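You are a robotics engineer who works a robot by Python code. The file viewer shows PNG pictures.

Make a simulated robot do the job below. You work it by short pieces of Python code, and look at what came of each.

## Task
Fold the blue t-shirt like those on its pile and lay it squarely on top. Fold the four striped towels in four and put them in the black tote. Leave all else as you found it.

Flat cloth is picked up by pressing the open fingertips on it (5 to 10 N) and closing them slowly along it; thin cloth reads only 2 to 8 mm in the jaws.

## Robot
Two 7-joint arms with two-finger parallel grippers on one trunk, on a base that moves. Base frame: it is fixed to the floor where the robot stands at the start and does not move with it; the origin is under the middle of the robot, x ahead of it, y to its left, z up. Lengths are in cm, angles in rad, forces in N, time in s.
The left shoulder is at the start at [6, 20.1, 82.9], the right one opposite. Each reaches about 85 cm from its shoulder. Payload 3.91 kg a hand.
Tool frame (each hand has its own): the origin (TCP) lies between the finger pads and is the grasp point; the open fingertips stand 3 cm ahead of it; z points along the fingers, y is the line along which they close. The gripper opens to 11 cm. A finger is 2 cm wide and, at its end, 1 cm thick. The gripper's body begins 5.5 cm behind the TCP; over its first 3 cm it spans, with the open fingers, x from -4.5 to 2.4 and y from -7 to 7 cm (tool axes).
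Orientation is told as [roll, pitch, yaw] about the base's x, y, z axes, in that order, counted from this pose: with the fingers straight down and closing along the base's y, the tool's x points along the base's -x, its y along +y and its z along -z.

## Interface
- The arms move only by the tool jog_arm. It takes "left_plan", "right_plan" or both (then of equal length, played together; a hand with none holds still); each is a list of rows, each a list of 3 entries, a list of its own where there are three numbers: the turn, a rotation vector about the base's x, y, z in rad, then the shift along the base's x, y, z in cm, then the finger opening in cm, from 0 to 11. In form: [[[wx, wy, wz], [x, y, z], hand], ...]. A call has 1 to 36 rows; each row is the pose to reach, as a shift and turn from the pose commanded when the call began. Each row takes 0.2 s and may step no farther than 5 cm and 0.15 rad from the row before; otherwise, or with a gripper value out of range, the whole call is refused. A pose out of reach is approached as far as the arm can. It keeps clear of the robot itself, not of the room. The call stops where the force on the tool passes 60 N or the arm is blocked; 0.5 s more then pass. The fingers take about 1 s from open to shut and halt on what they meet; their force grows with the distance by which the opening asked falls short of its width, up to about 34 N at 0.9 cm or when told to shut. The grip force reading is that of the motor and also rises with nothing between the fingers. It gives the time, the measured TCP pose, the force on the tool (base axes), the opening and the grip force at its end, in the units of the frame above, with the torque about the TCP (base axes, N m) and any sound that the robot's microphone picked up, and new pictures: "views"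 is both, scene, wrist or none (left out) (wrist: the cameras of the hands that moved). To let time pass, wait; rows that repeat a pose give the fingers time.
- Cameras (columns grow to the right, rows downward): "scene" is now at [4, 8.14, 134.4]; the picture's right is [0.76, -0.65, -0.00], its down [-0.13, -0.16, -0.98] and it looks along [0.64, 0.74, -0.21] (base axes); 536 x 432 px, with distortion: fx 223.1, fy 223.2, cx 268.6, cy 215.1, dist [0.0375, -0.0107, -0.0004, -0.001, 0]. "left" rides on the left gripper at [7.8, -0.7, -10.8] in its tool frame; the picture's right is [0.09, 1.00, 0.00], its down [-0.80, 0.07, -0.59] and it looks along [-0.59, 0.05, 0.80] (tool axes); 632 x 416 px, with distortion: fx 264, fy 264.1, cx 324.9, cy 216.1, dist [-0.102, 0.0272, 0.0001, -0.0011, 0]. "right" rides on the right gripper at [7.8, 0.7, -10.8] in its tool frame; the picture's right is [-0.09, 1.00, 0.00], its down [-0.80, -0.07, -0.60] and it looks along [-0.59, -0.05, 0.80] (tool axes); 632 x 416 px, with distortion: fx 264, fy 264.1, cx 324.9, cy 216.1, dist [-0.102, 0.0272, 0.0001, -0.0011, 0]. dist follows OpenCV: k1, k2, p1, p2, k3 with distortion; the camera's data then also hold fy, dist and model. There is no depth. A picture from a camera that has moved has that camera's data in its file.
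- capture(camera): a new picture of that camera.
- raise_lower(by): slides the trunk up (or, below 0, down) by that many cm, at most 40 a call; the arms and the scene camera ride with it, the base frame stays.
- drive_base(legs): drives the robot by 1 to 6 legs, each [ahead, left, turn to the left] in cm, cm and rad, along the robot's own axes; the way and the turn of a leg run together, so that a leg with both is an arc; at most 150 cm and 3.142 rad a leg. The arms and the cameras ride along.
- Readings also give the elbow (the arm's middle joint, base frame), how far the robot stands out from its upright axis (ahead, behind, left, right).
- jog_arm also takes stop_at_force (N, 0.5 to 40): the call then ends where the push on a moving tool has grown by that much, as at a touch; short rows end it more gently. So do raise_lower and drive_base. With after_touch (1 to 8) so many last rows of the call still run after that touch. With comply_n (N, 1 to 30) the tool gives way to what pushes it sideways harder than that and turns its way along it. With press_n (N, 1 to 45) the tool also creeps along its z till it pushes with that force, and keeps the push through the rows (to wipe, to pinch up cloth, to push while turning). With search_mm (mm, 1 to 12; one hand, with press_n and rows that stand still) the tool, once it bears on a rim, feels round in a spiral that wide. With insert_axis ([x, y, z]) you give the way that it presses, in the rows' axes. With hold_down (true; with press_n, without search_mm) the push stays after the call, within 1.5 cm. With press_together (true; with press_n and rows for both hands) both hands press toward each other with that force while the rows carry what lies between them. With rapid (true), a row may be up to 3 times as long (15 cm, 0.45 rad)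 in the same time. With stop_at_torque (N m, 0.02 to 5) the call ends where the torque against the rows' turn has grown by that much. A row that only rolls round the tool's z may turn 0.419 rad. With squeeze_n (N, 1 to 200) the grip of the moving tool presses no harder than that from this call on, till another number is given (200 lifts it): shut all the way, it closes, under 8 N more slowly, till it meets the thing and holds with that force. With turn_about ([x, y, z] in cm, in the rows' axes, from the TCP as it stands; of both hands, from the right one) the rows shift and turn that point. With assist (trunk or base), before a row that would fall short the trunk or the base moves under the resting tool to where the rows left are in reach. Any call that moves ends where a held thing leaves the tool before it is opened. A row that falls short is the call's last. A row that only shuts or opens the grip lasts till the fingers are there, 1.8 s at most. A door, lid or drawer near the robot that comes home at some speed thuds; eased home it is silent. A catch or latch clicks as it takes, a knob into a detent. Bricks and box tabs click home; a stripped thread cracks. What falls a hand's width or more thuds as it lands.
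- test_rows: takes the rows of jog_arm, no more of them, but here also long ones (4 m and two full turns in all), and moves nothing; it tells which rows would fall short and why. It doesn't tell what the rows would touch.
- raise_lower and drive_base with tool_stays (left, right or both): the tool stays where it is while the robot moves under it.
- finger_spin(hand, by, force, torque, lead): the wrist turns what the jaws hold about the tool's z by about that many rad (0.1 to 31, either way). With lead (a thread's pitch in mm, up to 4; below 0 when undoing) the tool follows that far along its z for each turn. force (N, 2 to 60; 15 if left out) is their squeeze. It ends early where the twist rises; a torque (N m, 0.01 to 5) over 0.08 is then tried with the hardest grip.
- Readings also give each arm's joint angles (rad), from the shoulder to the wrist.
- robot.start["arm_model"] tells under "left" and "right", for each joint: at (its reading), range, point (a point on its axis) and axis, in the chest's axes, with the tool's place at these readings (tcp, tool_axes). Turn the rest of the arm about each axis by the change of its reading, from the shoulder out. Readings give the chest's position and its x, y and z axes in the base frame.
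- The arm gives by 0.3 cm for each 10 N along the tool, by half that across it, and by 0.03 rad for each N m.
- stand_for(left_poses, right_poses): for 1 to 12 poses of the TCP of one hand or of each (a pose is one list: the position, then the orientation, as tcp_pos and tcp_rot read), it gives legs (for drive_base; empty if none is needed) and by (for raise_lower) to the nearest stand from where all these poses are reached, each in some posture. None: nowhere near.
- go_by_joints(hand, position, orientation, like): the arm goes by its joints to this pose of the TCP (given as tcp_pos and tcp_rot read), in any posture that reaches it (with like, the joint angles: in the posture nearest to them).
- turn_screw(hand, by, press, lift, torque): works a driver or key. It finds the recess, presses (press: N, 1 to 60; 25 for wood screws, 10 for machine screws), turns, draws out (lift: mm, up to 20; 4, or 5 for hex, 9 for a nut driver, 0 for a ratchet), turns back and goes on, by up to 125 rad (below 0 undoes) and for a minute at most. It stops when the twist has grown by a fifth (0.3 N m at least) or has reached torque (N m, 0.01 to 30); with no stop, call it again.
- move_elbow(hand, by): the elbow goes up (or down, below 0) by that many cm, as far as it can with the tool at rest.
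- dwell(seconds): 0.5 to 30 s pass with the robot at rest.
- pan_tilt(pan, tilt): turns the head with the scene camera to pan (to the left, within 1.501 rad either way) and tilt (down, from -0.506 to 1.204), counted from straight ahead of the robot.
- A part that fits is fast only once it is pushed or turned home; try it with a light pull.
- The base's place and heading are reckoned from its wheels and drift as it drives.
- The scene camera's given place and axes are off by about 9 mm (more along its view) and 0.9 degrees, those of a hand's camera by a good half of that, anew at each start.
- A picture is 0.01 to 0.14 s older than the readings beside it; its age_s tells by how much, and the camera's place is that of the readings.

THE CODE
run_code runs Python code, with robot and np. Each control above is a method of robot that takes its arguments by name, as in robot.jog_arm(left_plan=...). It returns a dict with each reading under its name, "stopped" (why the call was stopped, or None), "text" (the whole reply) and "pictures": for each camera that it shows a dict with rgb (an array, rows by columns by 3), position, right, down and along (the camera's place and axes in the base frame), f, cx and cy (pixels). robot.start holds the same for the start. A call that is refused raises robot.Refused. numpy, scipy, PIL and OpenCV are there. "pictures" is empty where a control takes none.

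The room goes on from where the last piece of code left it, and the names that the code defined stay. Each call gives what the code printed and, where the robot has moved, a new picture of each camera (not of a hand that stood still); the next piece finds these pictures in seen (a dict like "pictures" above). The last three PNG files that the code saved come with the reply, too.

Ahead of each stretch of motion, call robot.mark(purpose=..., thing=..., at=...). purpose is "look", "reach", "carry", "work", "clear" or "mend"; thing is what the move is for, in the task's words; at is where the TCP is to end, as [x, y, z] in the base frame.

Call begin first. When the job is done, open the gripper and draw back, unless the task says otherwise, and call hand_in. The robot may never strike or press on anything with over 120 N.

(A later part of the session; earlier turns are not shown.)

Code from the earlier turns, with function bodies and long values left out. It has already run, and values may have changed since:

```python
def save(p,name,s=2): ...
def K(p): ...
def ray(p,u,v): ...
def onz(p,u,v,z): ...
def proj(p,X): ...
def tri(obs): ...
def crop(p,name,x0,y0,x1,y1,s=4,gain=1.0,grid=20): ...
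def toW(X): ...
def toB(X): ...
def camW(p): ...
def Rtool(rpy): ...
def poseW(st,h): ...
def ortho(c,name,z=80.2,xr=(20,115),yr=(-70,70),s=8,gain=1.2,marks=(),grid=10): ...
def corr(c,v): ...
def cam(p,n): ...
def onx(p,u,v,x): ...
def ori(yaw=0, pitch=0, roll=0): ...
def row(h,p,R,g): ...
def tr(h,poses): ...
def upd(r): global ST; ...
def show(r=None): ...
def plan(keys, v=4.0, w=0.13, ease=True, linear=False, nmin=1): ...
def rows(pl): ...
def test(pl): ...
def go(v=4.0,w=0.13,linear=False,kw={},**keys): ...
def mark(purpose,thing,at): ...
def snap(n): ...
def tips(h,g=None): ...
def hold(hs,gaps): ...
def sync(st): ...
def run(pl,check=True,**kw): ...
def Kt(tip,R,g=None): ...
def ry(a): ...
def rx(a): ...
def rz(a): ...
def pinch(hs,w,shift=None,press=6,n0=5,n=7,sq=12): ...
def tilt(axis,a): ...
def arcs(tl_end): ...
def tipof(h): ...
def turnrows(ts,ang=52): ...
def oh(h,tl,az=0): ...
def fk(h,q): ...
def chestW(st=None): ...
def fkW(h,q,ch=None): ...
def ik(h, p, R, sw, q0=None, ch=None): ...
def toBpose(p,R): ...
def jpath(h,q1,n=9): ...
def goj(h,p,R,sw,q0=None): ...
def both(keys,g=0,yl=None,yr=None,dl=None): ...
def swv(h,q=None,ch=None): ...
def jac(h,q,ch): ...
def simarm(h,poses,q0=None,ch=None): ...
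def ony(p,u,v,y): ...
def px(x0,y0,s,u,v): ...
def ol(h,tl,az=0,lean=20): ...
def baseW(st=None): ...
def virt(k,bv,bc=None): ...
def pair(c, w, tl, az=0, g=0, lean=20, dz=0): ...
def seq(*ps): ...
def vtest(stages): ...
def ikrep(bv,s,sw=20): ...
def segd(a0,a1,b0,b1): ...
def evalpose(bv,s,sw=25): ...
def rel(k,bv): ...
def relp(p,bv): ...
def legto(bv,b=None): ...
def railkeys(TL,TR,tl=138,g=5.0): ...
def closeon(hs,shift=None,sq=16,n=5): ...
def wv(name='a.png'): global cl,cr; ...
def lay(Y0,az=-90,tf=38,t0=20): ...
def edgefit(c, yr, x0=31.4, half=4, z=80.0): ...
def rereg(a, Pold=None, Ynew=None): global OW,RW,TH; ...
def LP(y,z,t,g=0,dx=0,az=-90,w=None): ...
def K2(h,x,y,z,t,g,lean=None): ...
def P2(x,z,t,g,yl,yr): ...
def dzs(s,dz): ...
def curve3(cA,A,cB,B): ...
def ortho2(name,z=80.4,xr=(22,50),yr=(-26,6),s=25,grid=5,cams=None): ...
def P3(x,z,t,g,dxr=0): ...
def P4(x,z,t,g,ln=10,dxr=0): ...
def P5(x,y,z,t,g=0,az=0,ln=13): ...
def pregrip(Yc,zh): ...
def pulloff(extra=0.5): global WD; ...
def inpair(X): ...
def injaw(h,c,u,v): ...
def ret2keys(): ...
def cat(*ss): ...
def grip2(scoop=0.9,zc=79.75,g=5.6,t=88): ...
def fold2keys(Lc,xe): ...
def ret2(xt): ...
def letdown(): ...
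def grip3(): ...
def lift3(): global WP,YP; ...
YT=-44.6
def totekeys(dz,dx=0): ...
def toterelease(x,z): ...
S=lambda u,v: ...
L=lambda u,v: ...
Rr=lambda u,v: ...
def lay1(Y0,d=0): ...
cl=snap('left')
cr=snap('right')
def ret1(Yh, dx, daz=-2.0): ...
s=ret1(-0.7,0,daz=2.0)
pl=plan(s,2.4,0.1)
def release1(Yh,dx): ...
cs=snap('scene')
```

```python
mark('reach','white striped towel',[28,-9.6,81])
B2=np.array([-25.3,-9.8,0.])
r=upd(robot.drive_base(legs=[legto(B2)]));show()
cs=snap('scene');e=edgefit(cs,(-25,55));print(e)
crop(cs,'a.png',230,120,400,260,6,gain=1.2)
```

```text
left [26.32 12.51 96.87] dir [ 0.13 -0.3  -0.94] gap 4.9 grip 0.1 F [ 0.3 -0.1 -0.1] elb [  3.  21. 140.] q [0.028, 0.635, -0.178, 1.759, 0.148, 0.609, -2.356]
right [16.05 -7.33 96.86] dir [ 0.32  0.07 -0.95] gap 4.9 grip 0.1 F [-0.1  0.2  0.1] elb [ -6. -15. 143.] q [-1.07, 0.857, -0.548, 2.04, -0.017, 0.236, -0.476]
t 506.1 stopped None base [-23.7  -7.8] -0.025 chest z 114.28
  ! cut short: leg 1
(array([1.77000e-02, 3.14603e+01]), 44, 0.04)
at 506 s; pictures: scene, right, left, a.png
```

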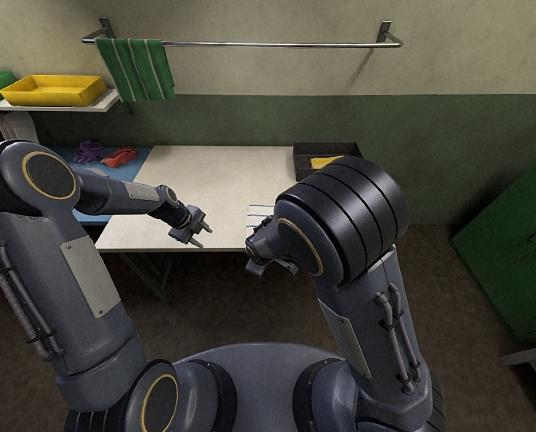

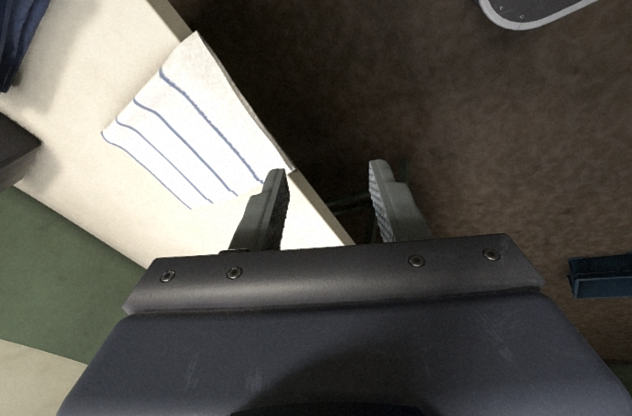

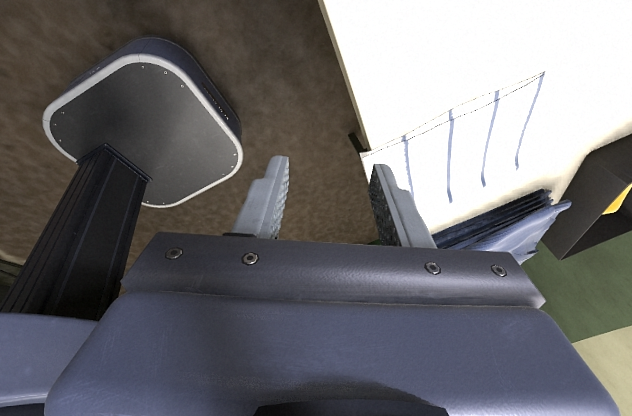

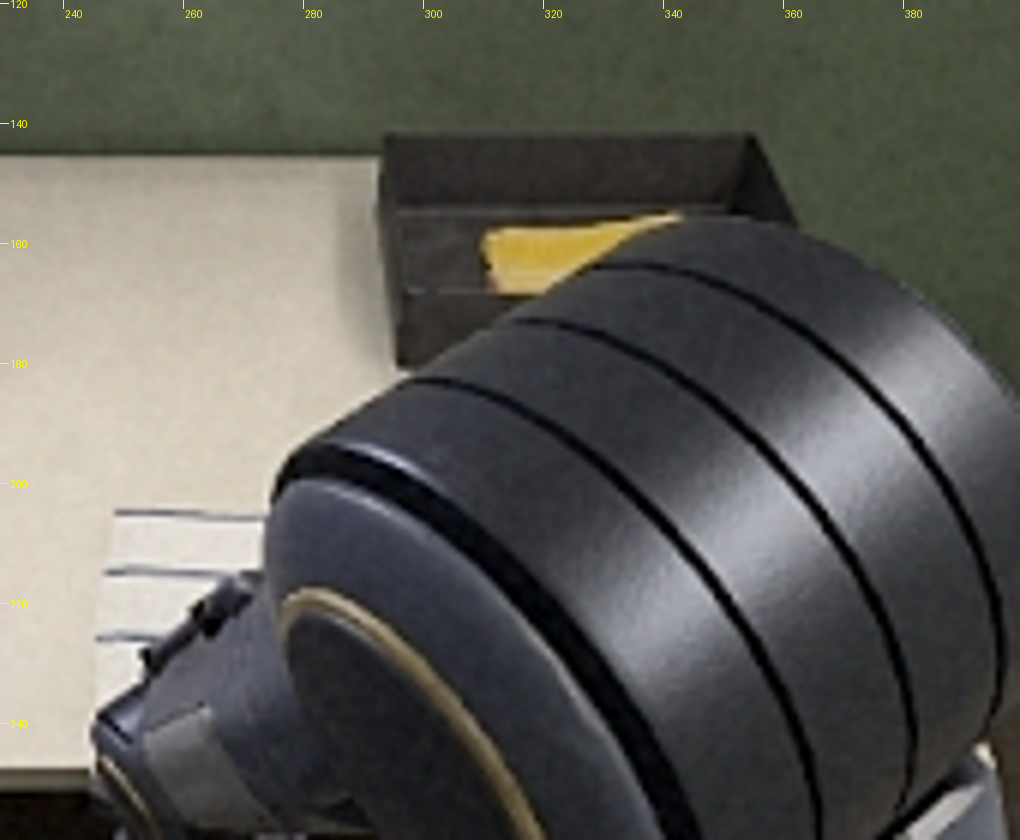

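```python
P1=onz(cs,295.5,180.5,80);print(P1)
rereg([0.0177,31.5],P1,-24.4)
cl=snap('left');cr=snap('right');cs=snap('scene')
print(onz(cl,362,153,79.8).round(1),onz(cr,195,31.5,80).round(1),onz(cl,544,72,80.3).round(1),onz(cr,102,133,81).round(1))
yl,yr=-3.2,-15.9
def pre2(): return seq(dict(left=K2('left',24,2,89,35,5.5,18),right=K2('right',22,-17,89,30,5.5,26)),P4(26,80.1,78,5.6,13))
print(robot.test_rows(**rows(cat(pre2(),seq(P4(31,80,84,5,13)),fold2keys(24,50.5),ret2(31.3))))['text'])
pl=plan(pre2(),4,0.14);print(len(pl['left']),test(pl));run(pl);show();wv()
cs=snap('scene');ortho2('o.png',xr=(22,58),cams=(cs,),s=22,z=80.4);print(edgefit(cs,(0,55)))
```

```text
[ 72.63528112 -25.88308907  80.        ]
base now [-23.7  -8.1  -0.4]
[30.4 -0.2 79.8] [ 29.5 -18.8  80. ] [55.1 -0.1 80.3] [ 55.  -18.6  81. ]
every row is in reach
13 every row is in reach
left [23.15 -2.68 80.77] dir [ 0.95 -0.22 -0.2 ] gap 5.48 grip 0.0 F [ 0.7 -0.7  0.1] elb [ 15.  19. 108.] q [0.278, 1.656, 0.169, 1.913, -0.36, -1.641, -2.196]
right [ 23.14 -16.68  80.72] dir [ 0.95  0.22 -0.2 ] gap 5.51 grip 0.1 F [ 0.6 -0.4  0.8] elb [ 14. -19. 114.] q [-0.267, 1.677, -0.302, 1.925, 0.054, -1.738, -1.538]
t 509.2 stopped None base [-23.7  -8.1] -0.009 chest z 114.28
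(array([-1.80000e-03,  3.13802e+01]), 34, 0.04)
at 509 s; pictures: scene, right, left, a.png, o.png
```

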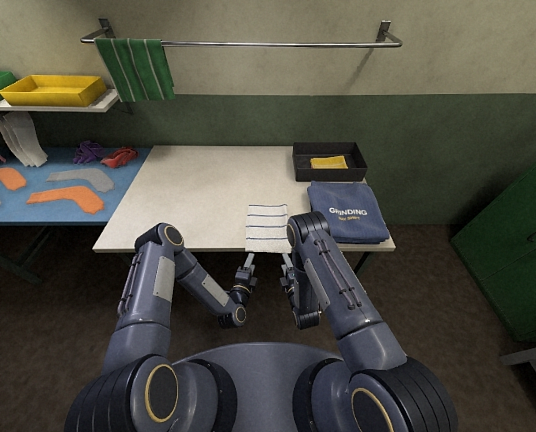

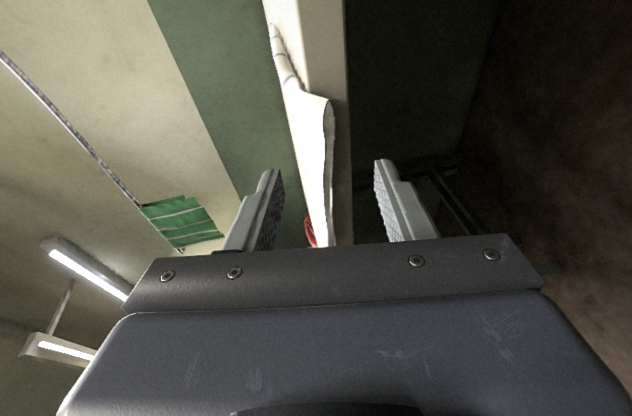

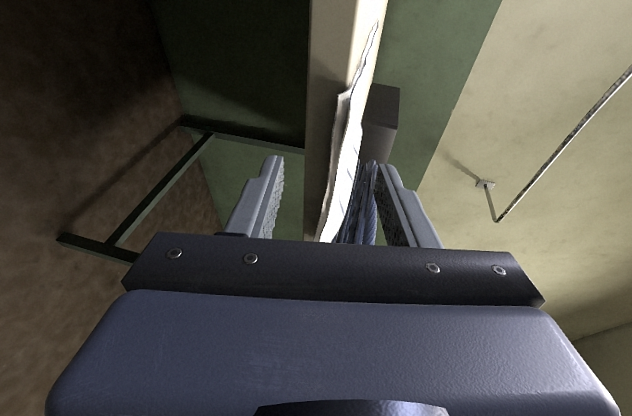

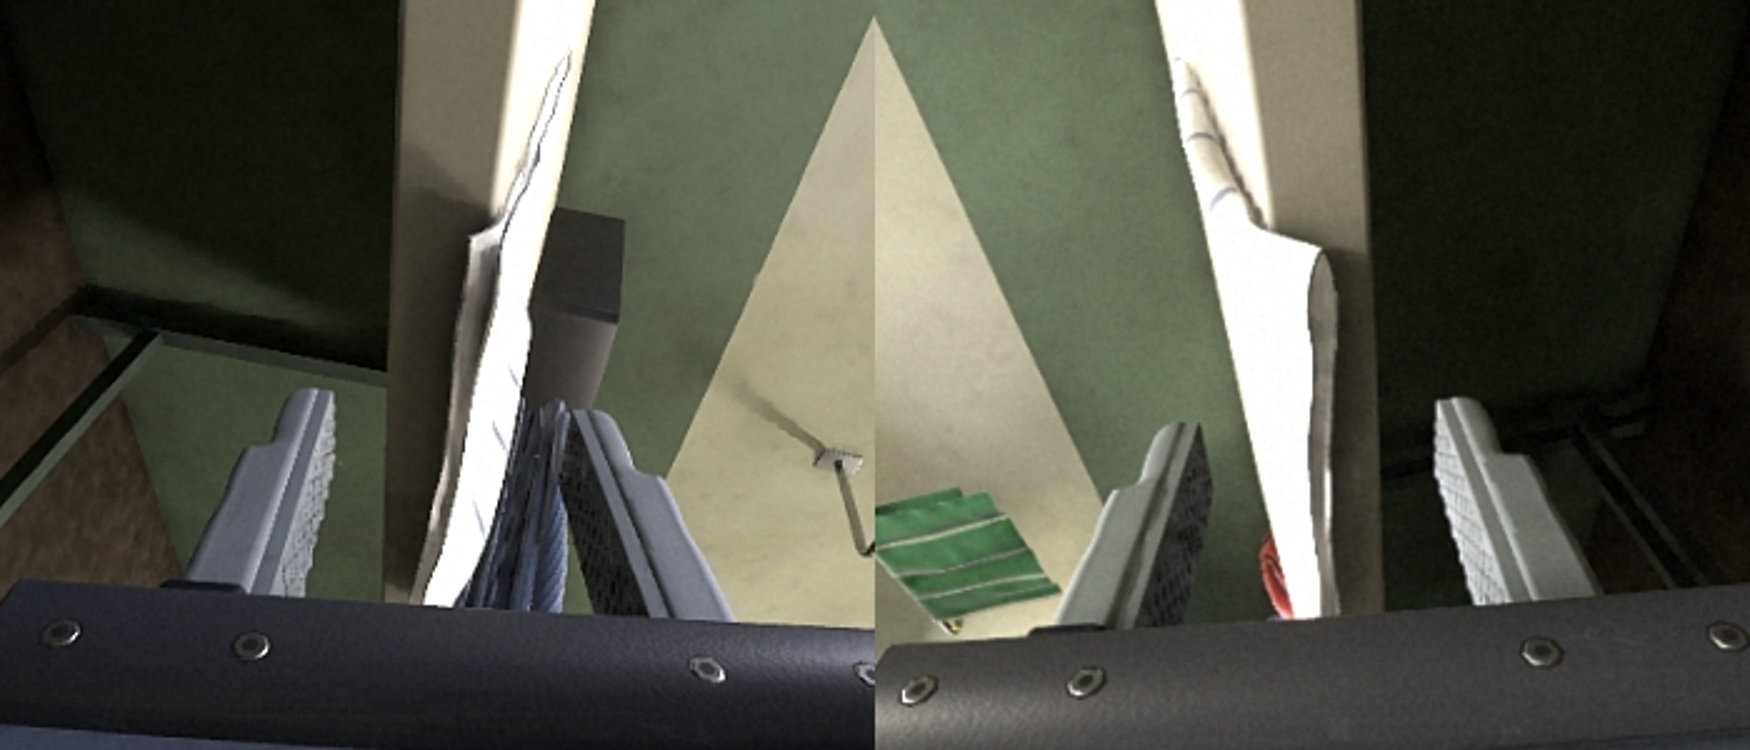

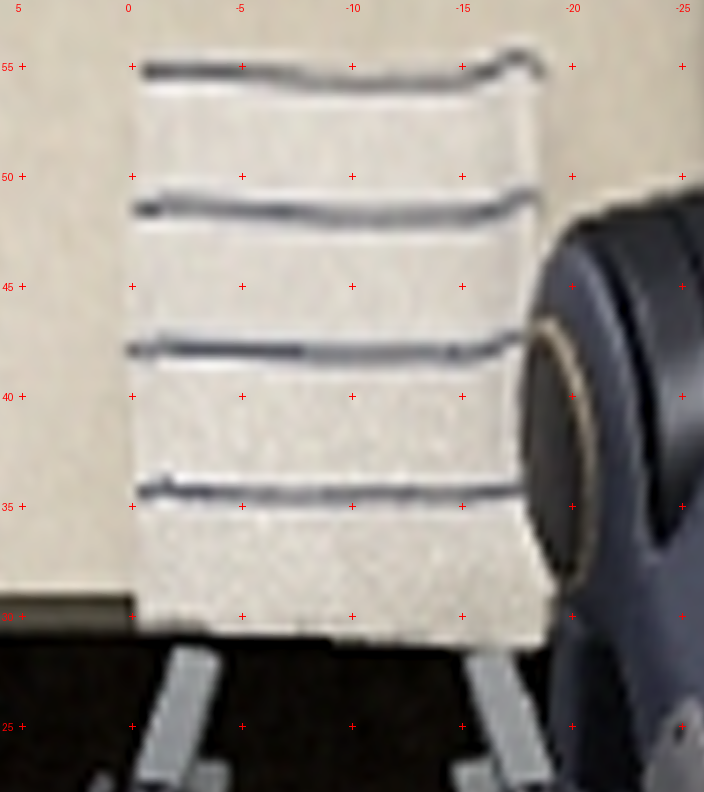

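```python
yl,yr=-3.0,-16.2
pl=plan(seq(P4(31.0,80.3,83,4.4,13)),1.8,0.12);run(pl)
r=run(hold(['left','right'],[0]),check=False,squeeze_n=16);show();wv('b.png')
assert min(r['left_finger_gap'],r['right_finger_gap'])>0.1
mark('work','white striped towel',[49,-9.6,90.2])
def fold2keys(Lc,xe):
    d=Lc-23.0
    return seq(P4(29.8,84,70,0,13),P4(26.5,93,45,0,13),P4(23.5,103.3+d,18,0,13),P4(26,100.5+d,14,0,13),P4(33,96.5+d,16,0,13),P4(41,91.5+0.5*d,21,0,13),P4(xe,87.6,30,0,13))
pl=plan(fold2keys(24.0,50.3),3.0,0.13);print(len(pl['left']),test(pl));run(pl);show();wv()
cs=snap('scene');ortho2('o.png',xr=(22,52),cams=(cs,cl,cr),s=20,z=80.2)
```

```text
left [28.08 -2.21 80.61] dir [ 0.97 -0.23 -0.12] gap 0.26 grip 18.0 F [ 0.4 -0.5  0.2] elb [ 15.  19. 109.] q [0.271, 1.648, 0.161, 1.758, -0.408, -1.562, -2.147]
right [ 28.08 -16.9   80.67] dir [ 0.97  0.23 -0.12] gap 0.29 grip 17.9 F [ 0.6 -0.   0.6] elb [ 14. -20. 114.] q [-0.255, 1.676, -0.342, 1.773, 0.035, -1.662, -1.534]
t 515.3 stopped None base [-23.7  -8.1] -0.009 chest z 114.18
22 every row is in reach
left [48.86 -2.37 90.16] dir [ 0.48 -0.23 -0.85] gap 0.26 grip 17.3 F [ 0.3 -0.5 -0.1] elb [ 14.   9. 125.] q [-0.188, 1.279, -0.18, 0.96, 0.009, 0.419, -1.545]
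right [ 48.87 -16.81  90.1 ] dir [ 0.48  0.23 -0.85] gap 0.26 grip 17.1 F [0.  0.  0.1] elb [ 14. -26. 126.] q [-0.202, 1.279, -0.265, 0.962, 0.22, 0.426, -1.723]
t 521.9 stopped None base [-23.7  -8.1] -0.009 chest z 114.31
at 522 s; pictures: scene, right, left, b.png, a.png, o.png
```

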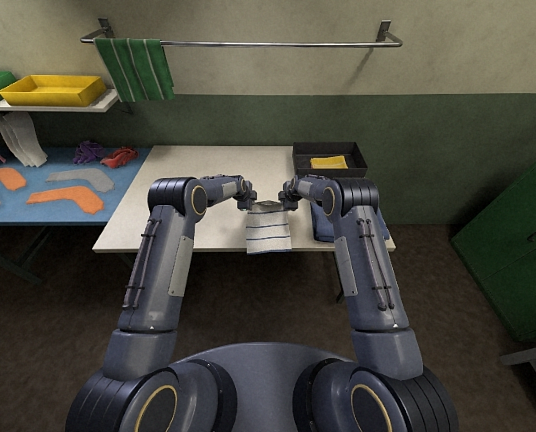

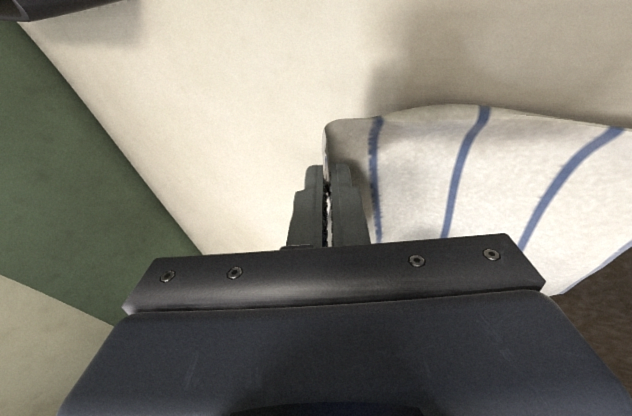

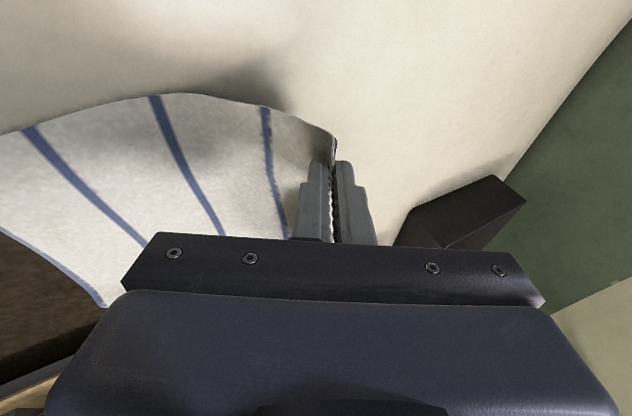

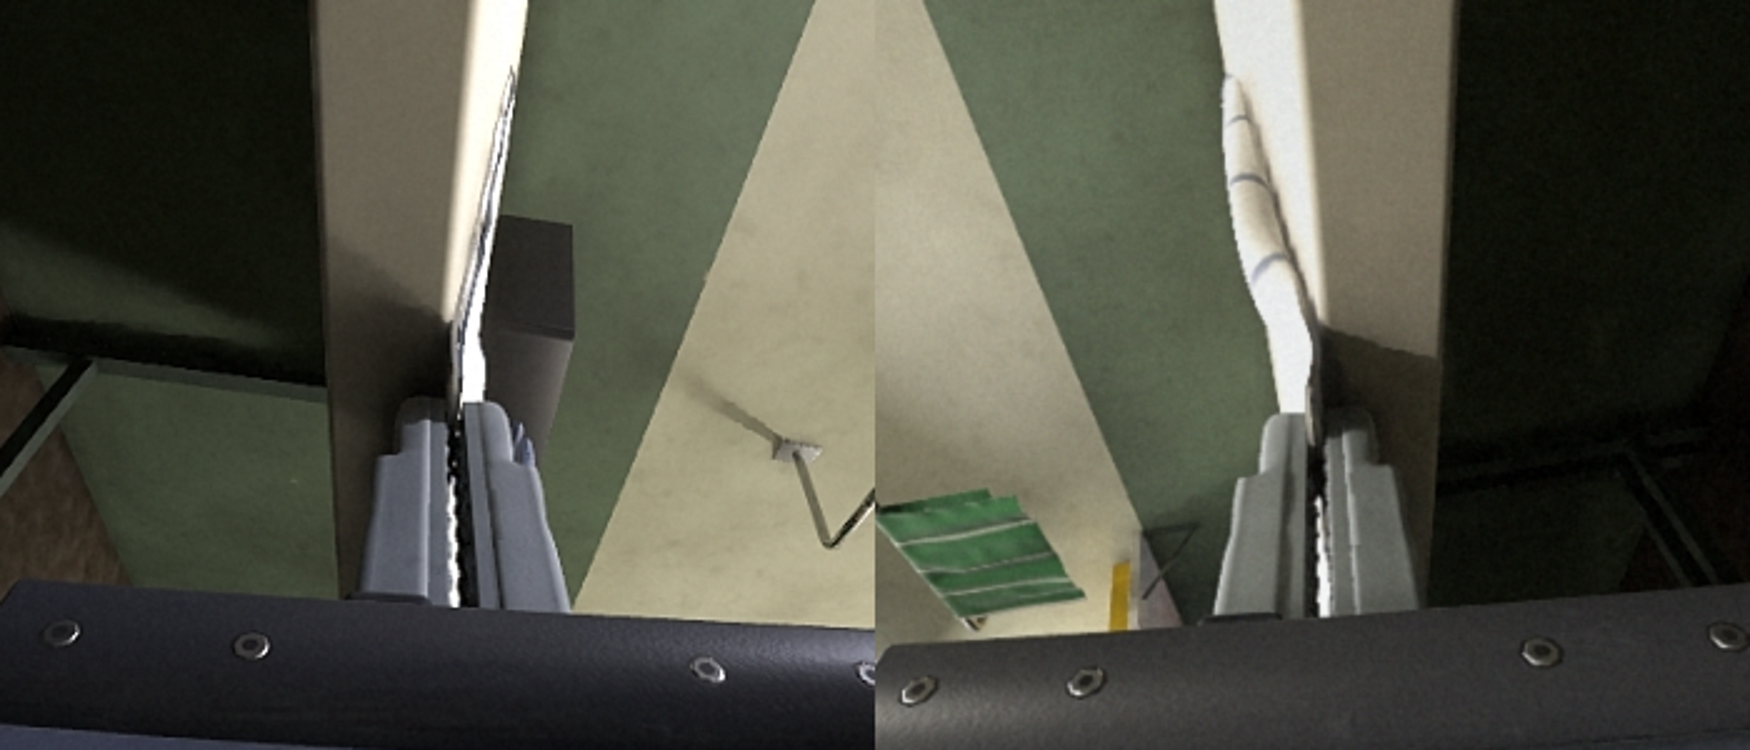

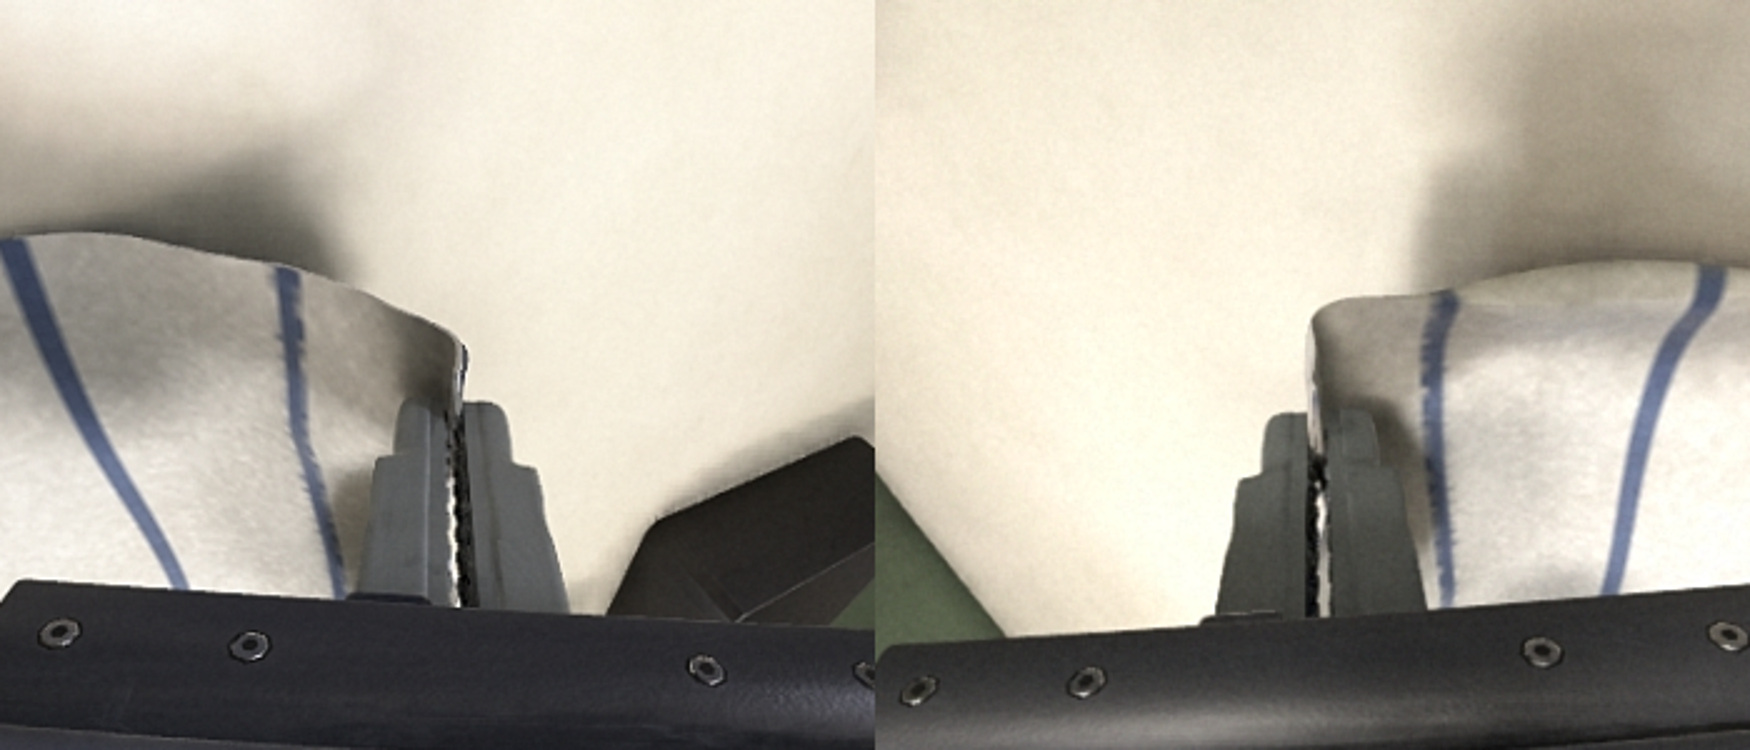

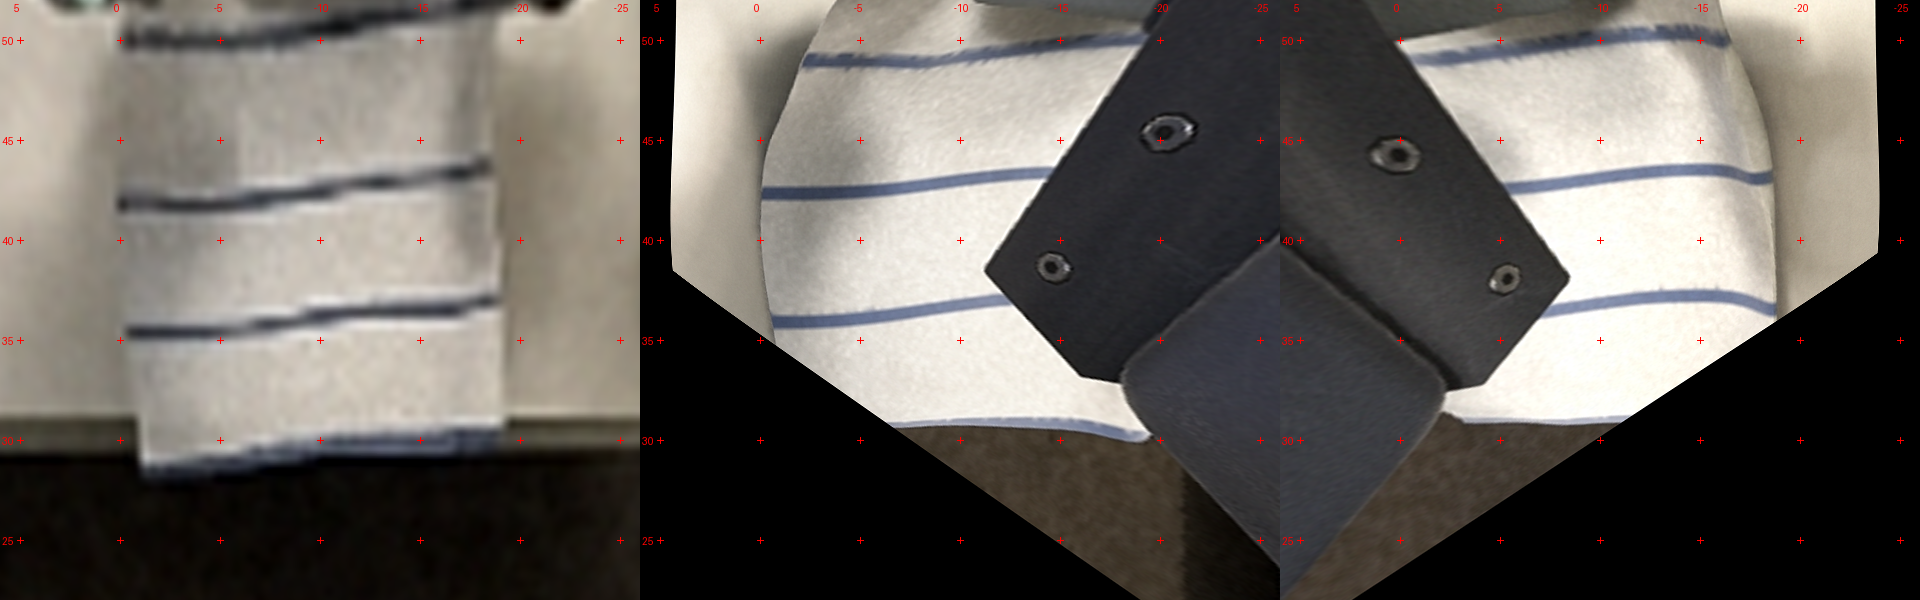

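```python
mark('work','white striped towel',[28.3,-9.6,83])
pl=plan(seq(P4(51.4,87.6,31,0,13,-1.1)),1.0,0.12);run(pl)
def ret2(xt,dxr=0):
    return seq(P4(44.8,89.6,38,0,13,-0.4),P4(37.8,87.4,52,0,13,0.4*dxr),P4(xt+2.4,84.3,65,0,13,dxr),P4(xt,82.3,75,0,13,dxr))
pl=plan(ret2(30.9,0.5),1.5,0.1);print(len(pl['left']),test(pl));run(pl);show();wv()
cs=snap('scene');ortho2('o.png',xr=(22,52),cams=(cs,),s=25,z=80.8)
```

```text
19 every row is in reach
left [28.   -2.33 83.11] dir [ 0.94 -0.23 -0.25] gap 0.26 grip 17.7 F [ 0.6 -0.6  0. ] elb [ 15.   4. 119.] q [-0.253, 1.52, -0.236, 1.888, 0.033, -1.508, -1.618]
right [ 28.47 -16.85  83.04] dir [ 0.94  0.23 -0.25] gap 0.26 grip 17.5 F [ 0.6 -0.1  0.3] elb [ 15. -29. 118.] q [-0.016, 1.471, -0.084, 1.883, -0.154, -1.478, -1.815]
t 527.2 stopped None base [-23.7  -8.1] -0.009 chest z 114.32
at 527 s; pictures: scene, right, left, a.png, o.png
```

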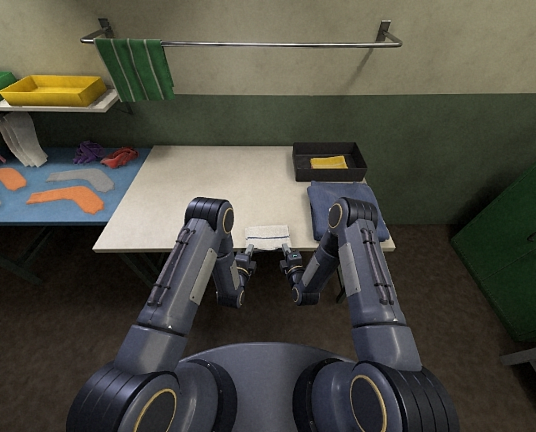

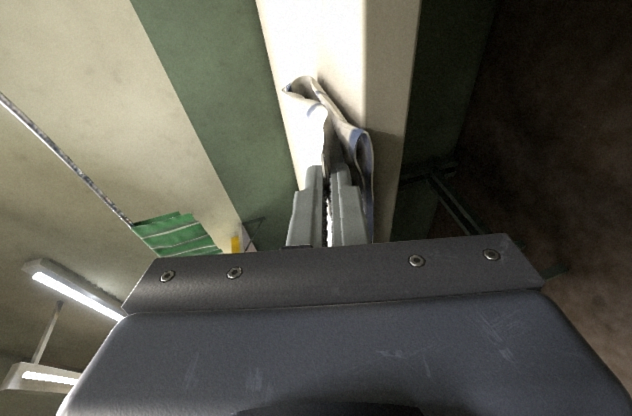

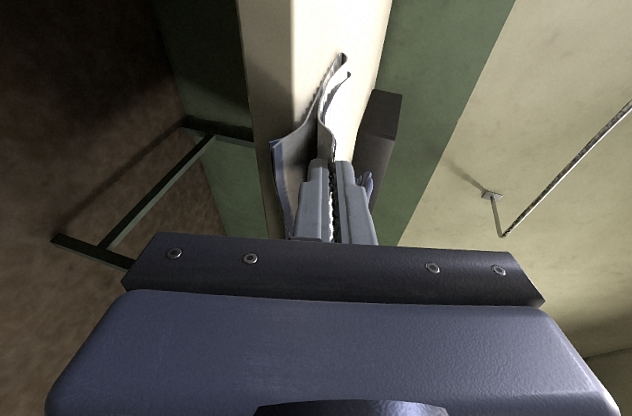

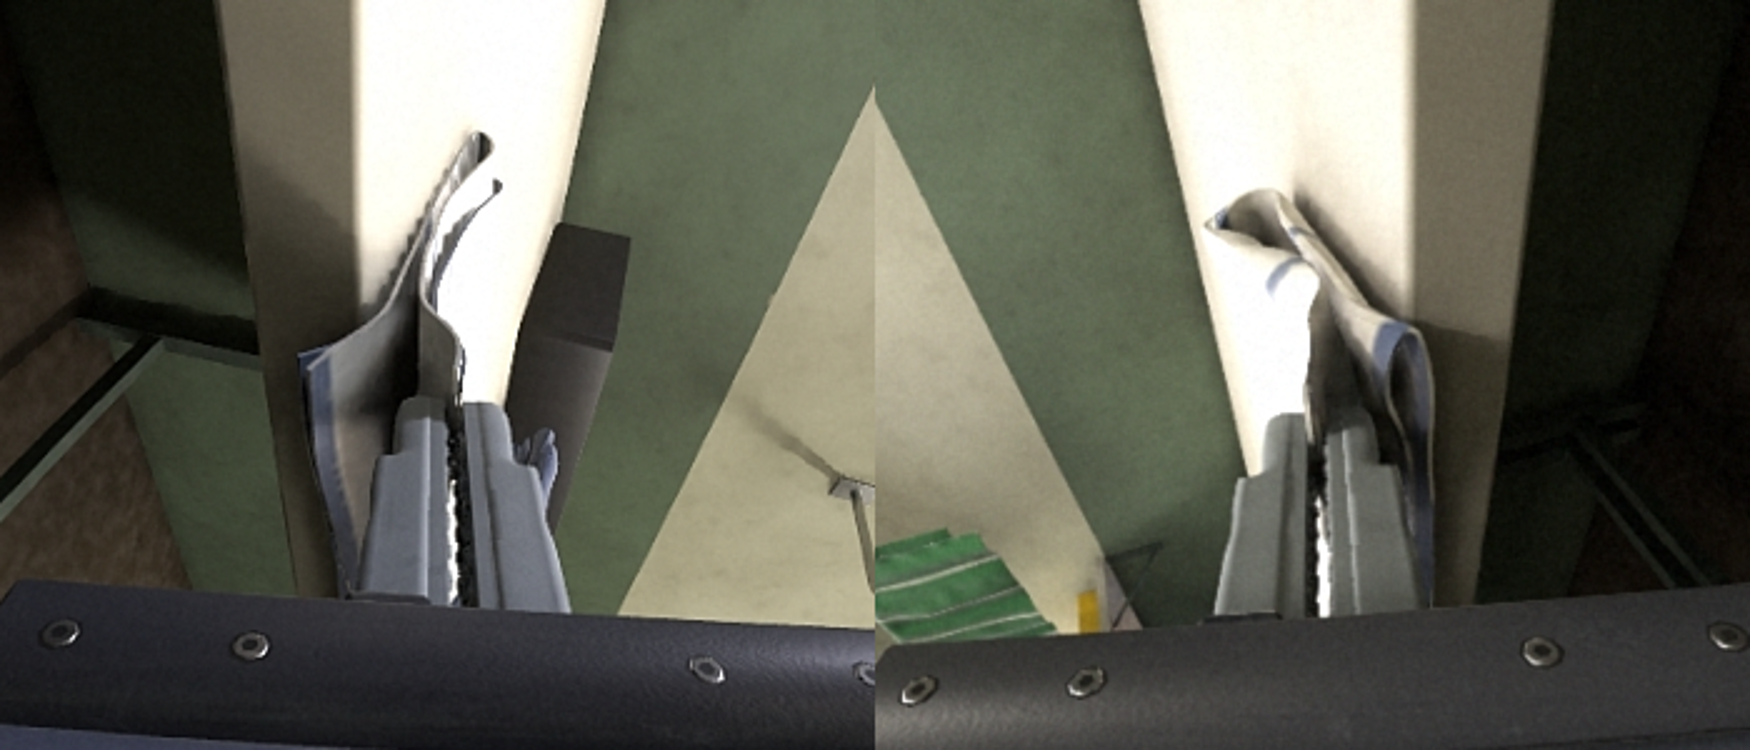

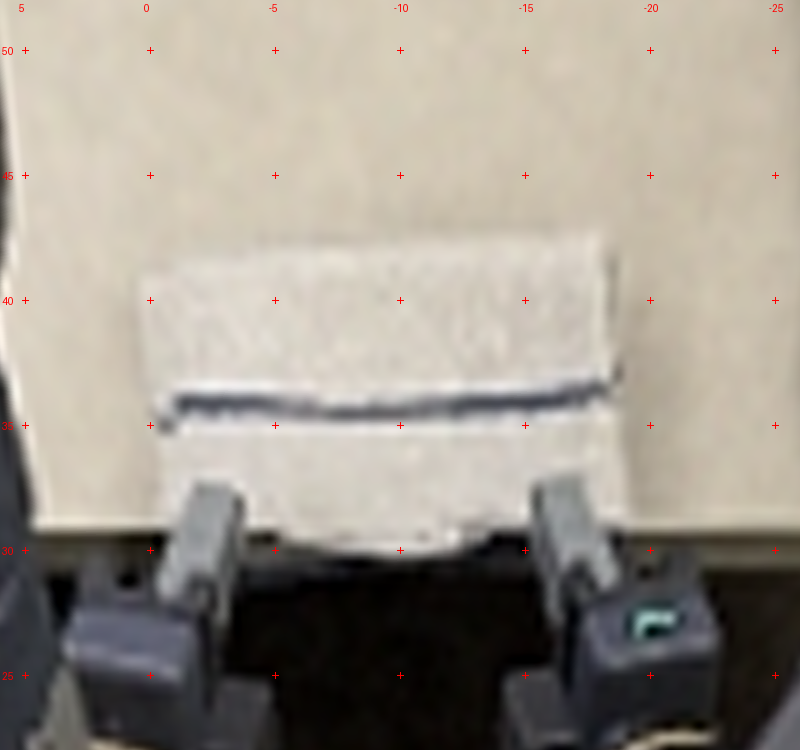

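```python
import inspect
print(yl,yr,baseW())
```

```text
-3.0 -16.2 [-23.68496306  -8.0637929   -0.53814928]
at 527 s; pictures: none, as the robot has not moved
```

```python
mark('reach','white striped towel',[31,(yl+yr)/2,80.4])
letdown()
wv()
```

```text
at 530 s; pictures: scene, right, left, a.png
```

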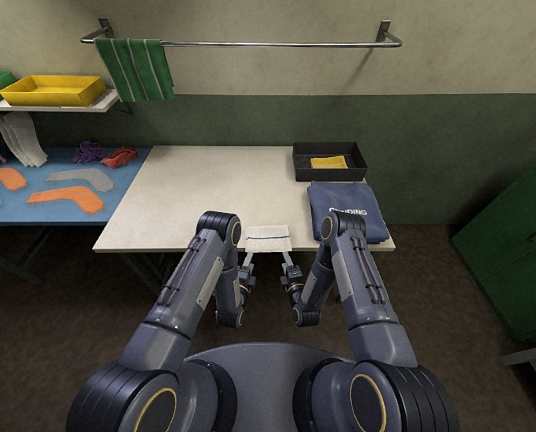

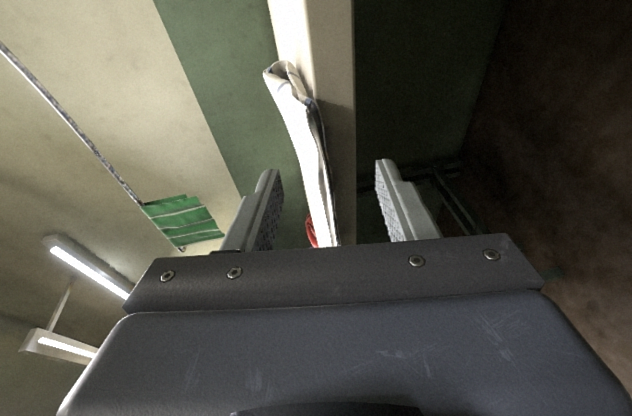

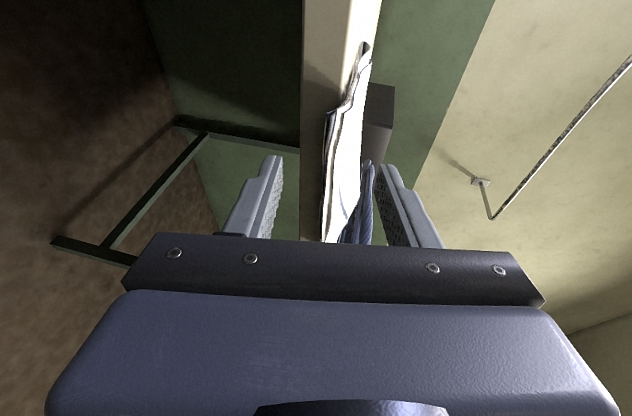

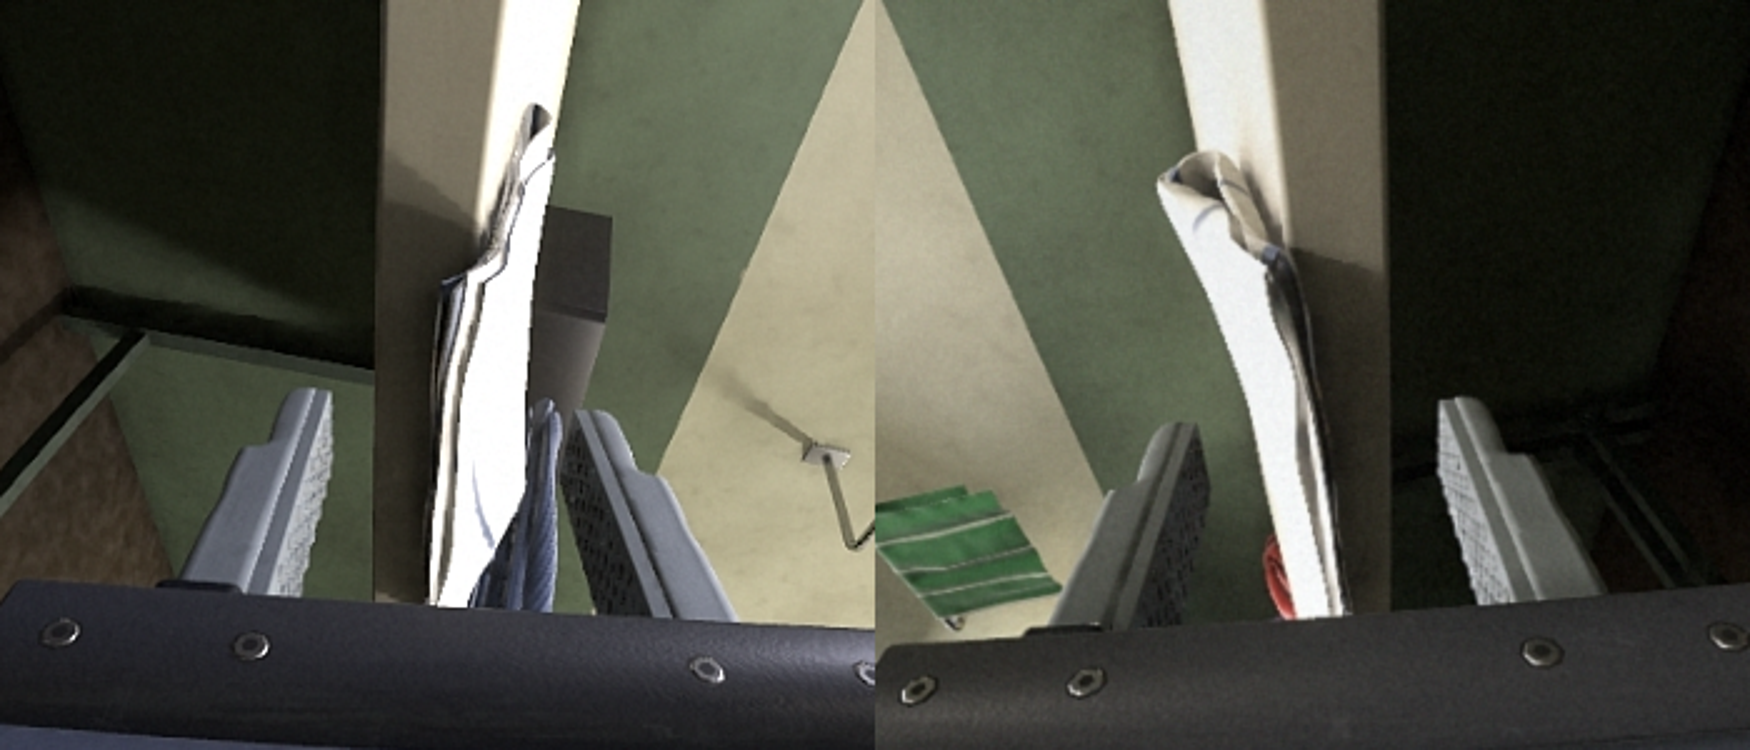

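```python
grip3()
wv()
```

```text
left [28.13 -2.39 80.94] dir [ 0.96 -0.22 -0.17] gap 0.46 grip 14.1 F [ 0.6 -0.4  0.1] elb [ 15.   4. 115.] q [-0.229, 1.632, -0.243, 1.789, 0.037, -1.606, -1.621]
right [ 28.11 -16.89  80.89] dir [ 0.96  0.23 -0.17] gap 0.41 grip 18.2 F [ 0.7 -0.4  0.8] elb [ 16. -29. 114.] q [0.0, 1.585, -0.11, 1.799, -0.187, -1.592, -1.812]
t 534.5 stopped None base [-23.7  -8.1] -0.009 chest z 114.25
at 535 s; pictures: scene, right, left, a.png
```

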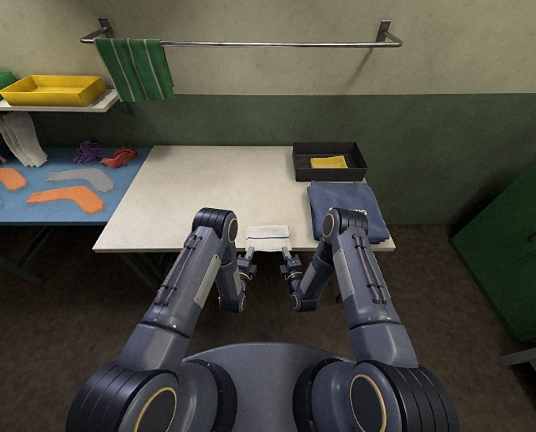

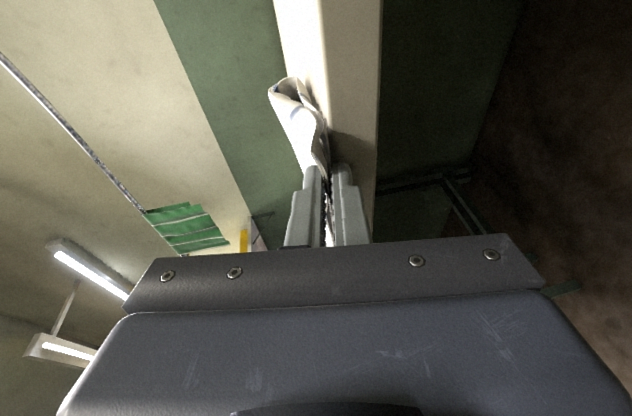

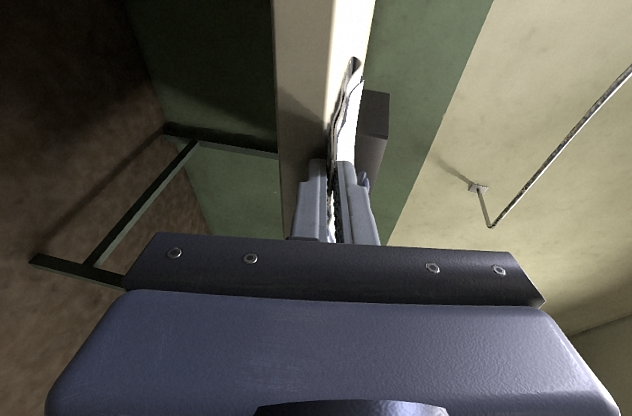

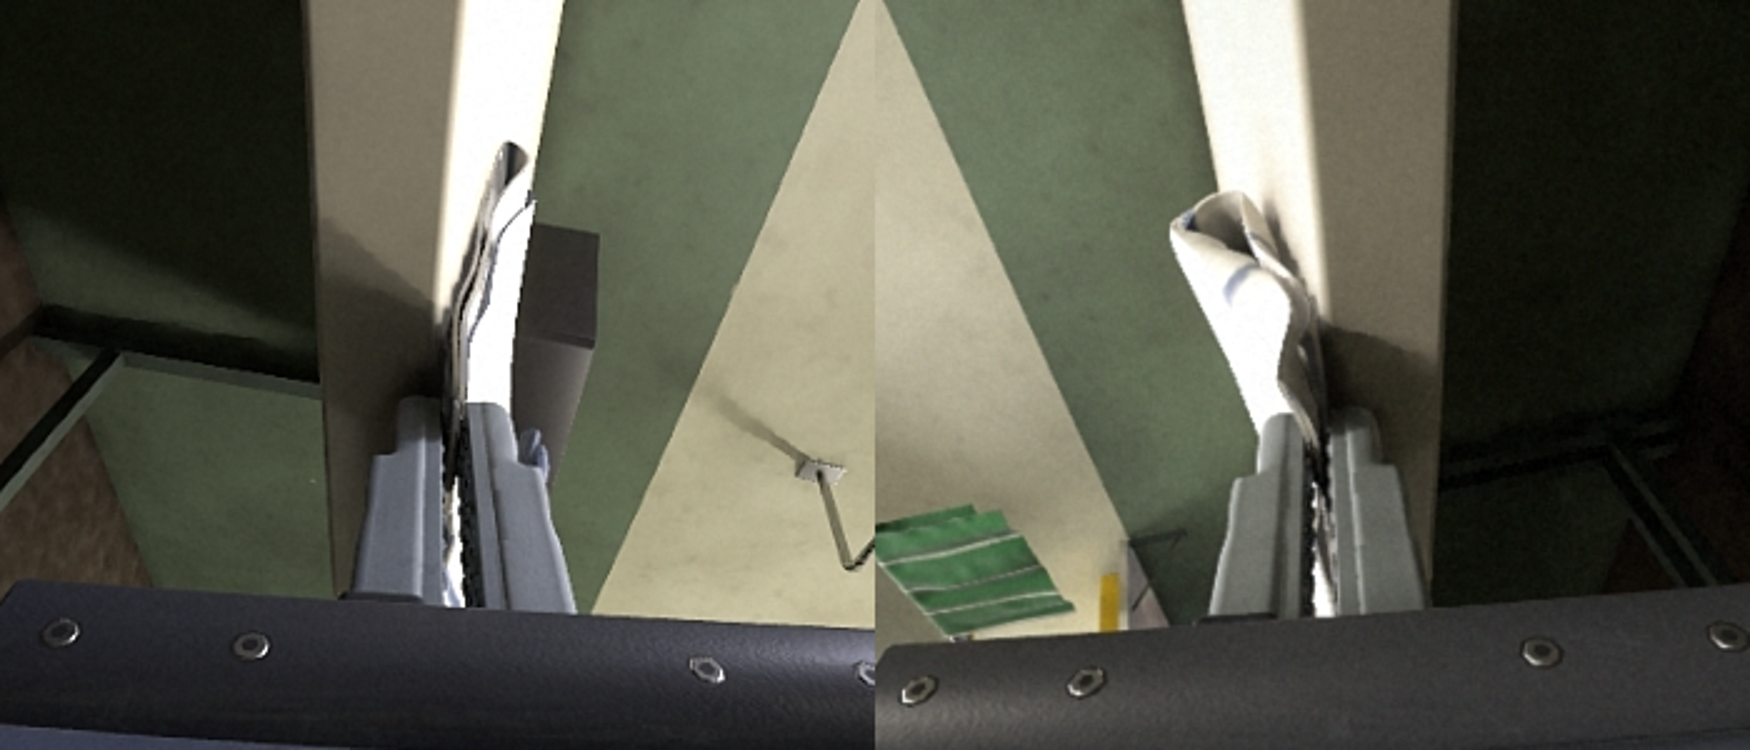

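```python
dz=2.8
mark('carry','white striped towel',[82.4,YT,83.9+dz])
lift3()
wv()
```

```text
left [ 30.34  -2.24 106.72] dir [ 0.41 -0.23 -0.88] gap 0.46 grip 14.4 F [ 0.3 -0.4 -0.3] elb [ -2.   9. 144.] q [-0.679, 0.642, -0.525, 1.74, 0.208, 0.445, -1.557]
right [ 30.27 -16.86 106.64] dir [ 0.41  0.23 -0.88] gap 0.41 grip 18.5 F [0.2 0.5 0. ] elb [ -3. -25. 144.] q [-0.714, 0.653, -0.628, 1.747, 0.389, 0.469, -1.758]
t 537.3 stopped None base [-23.7  -8.1] -0.009 chest z 114.27
at 538 s; pictures: scene, right, left, a.png
```

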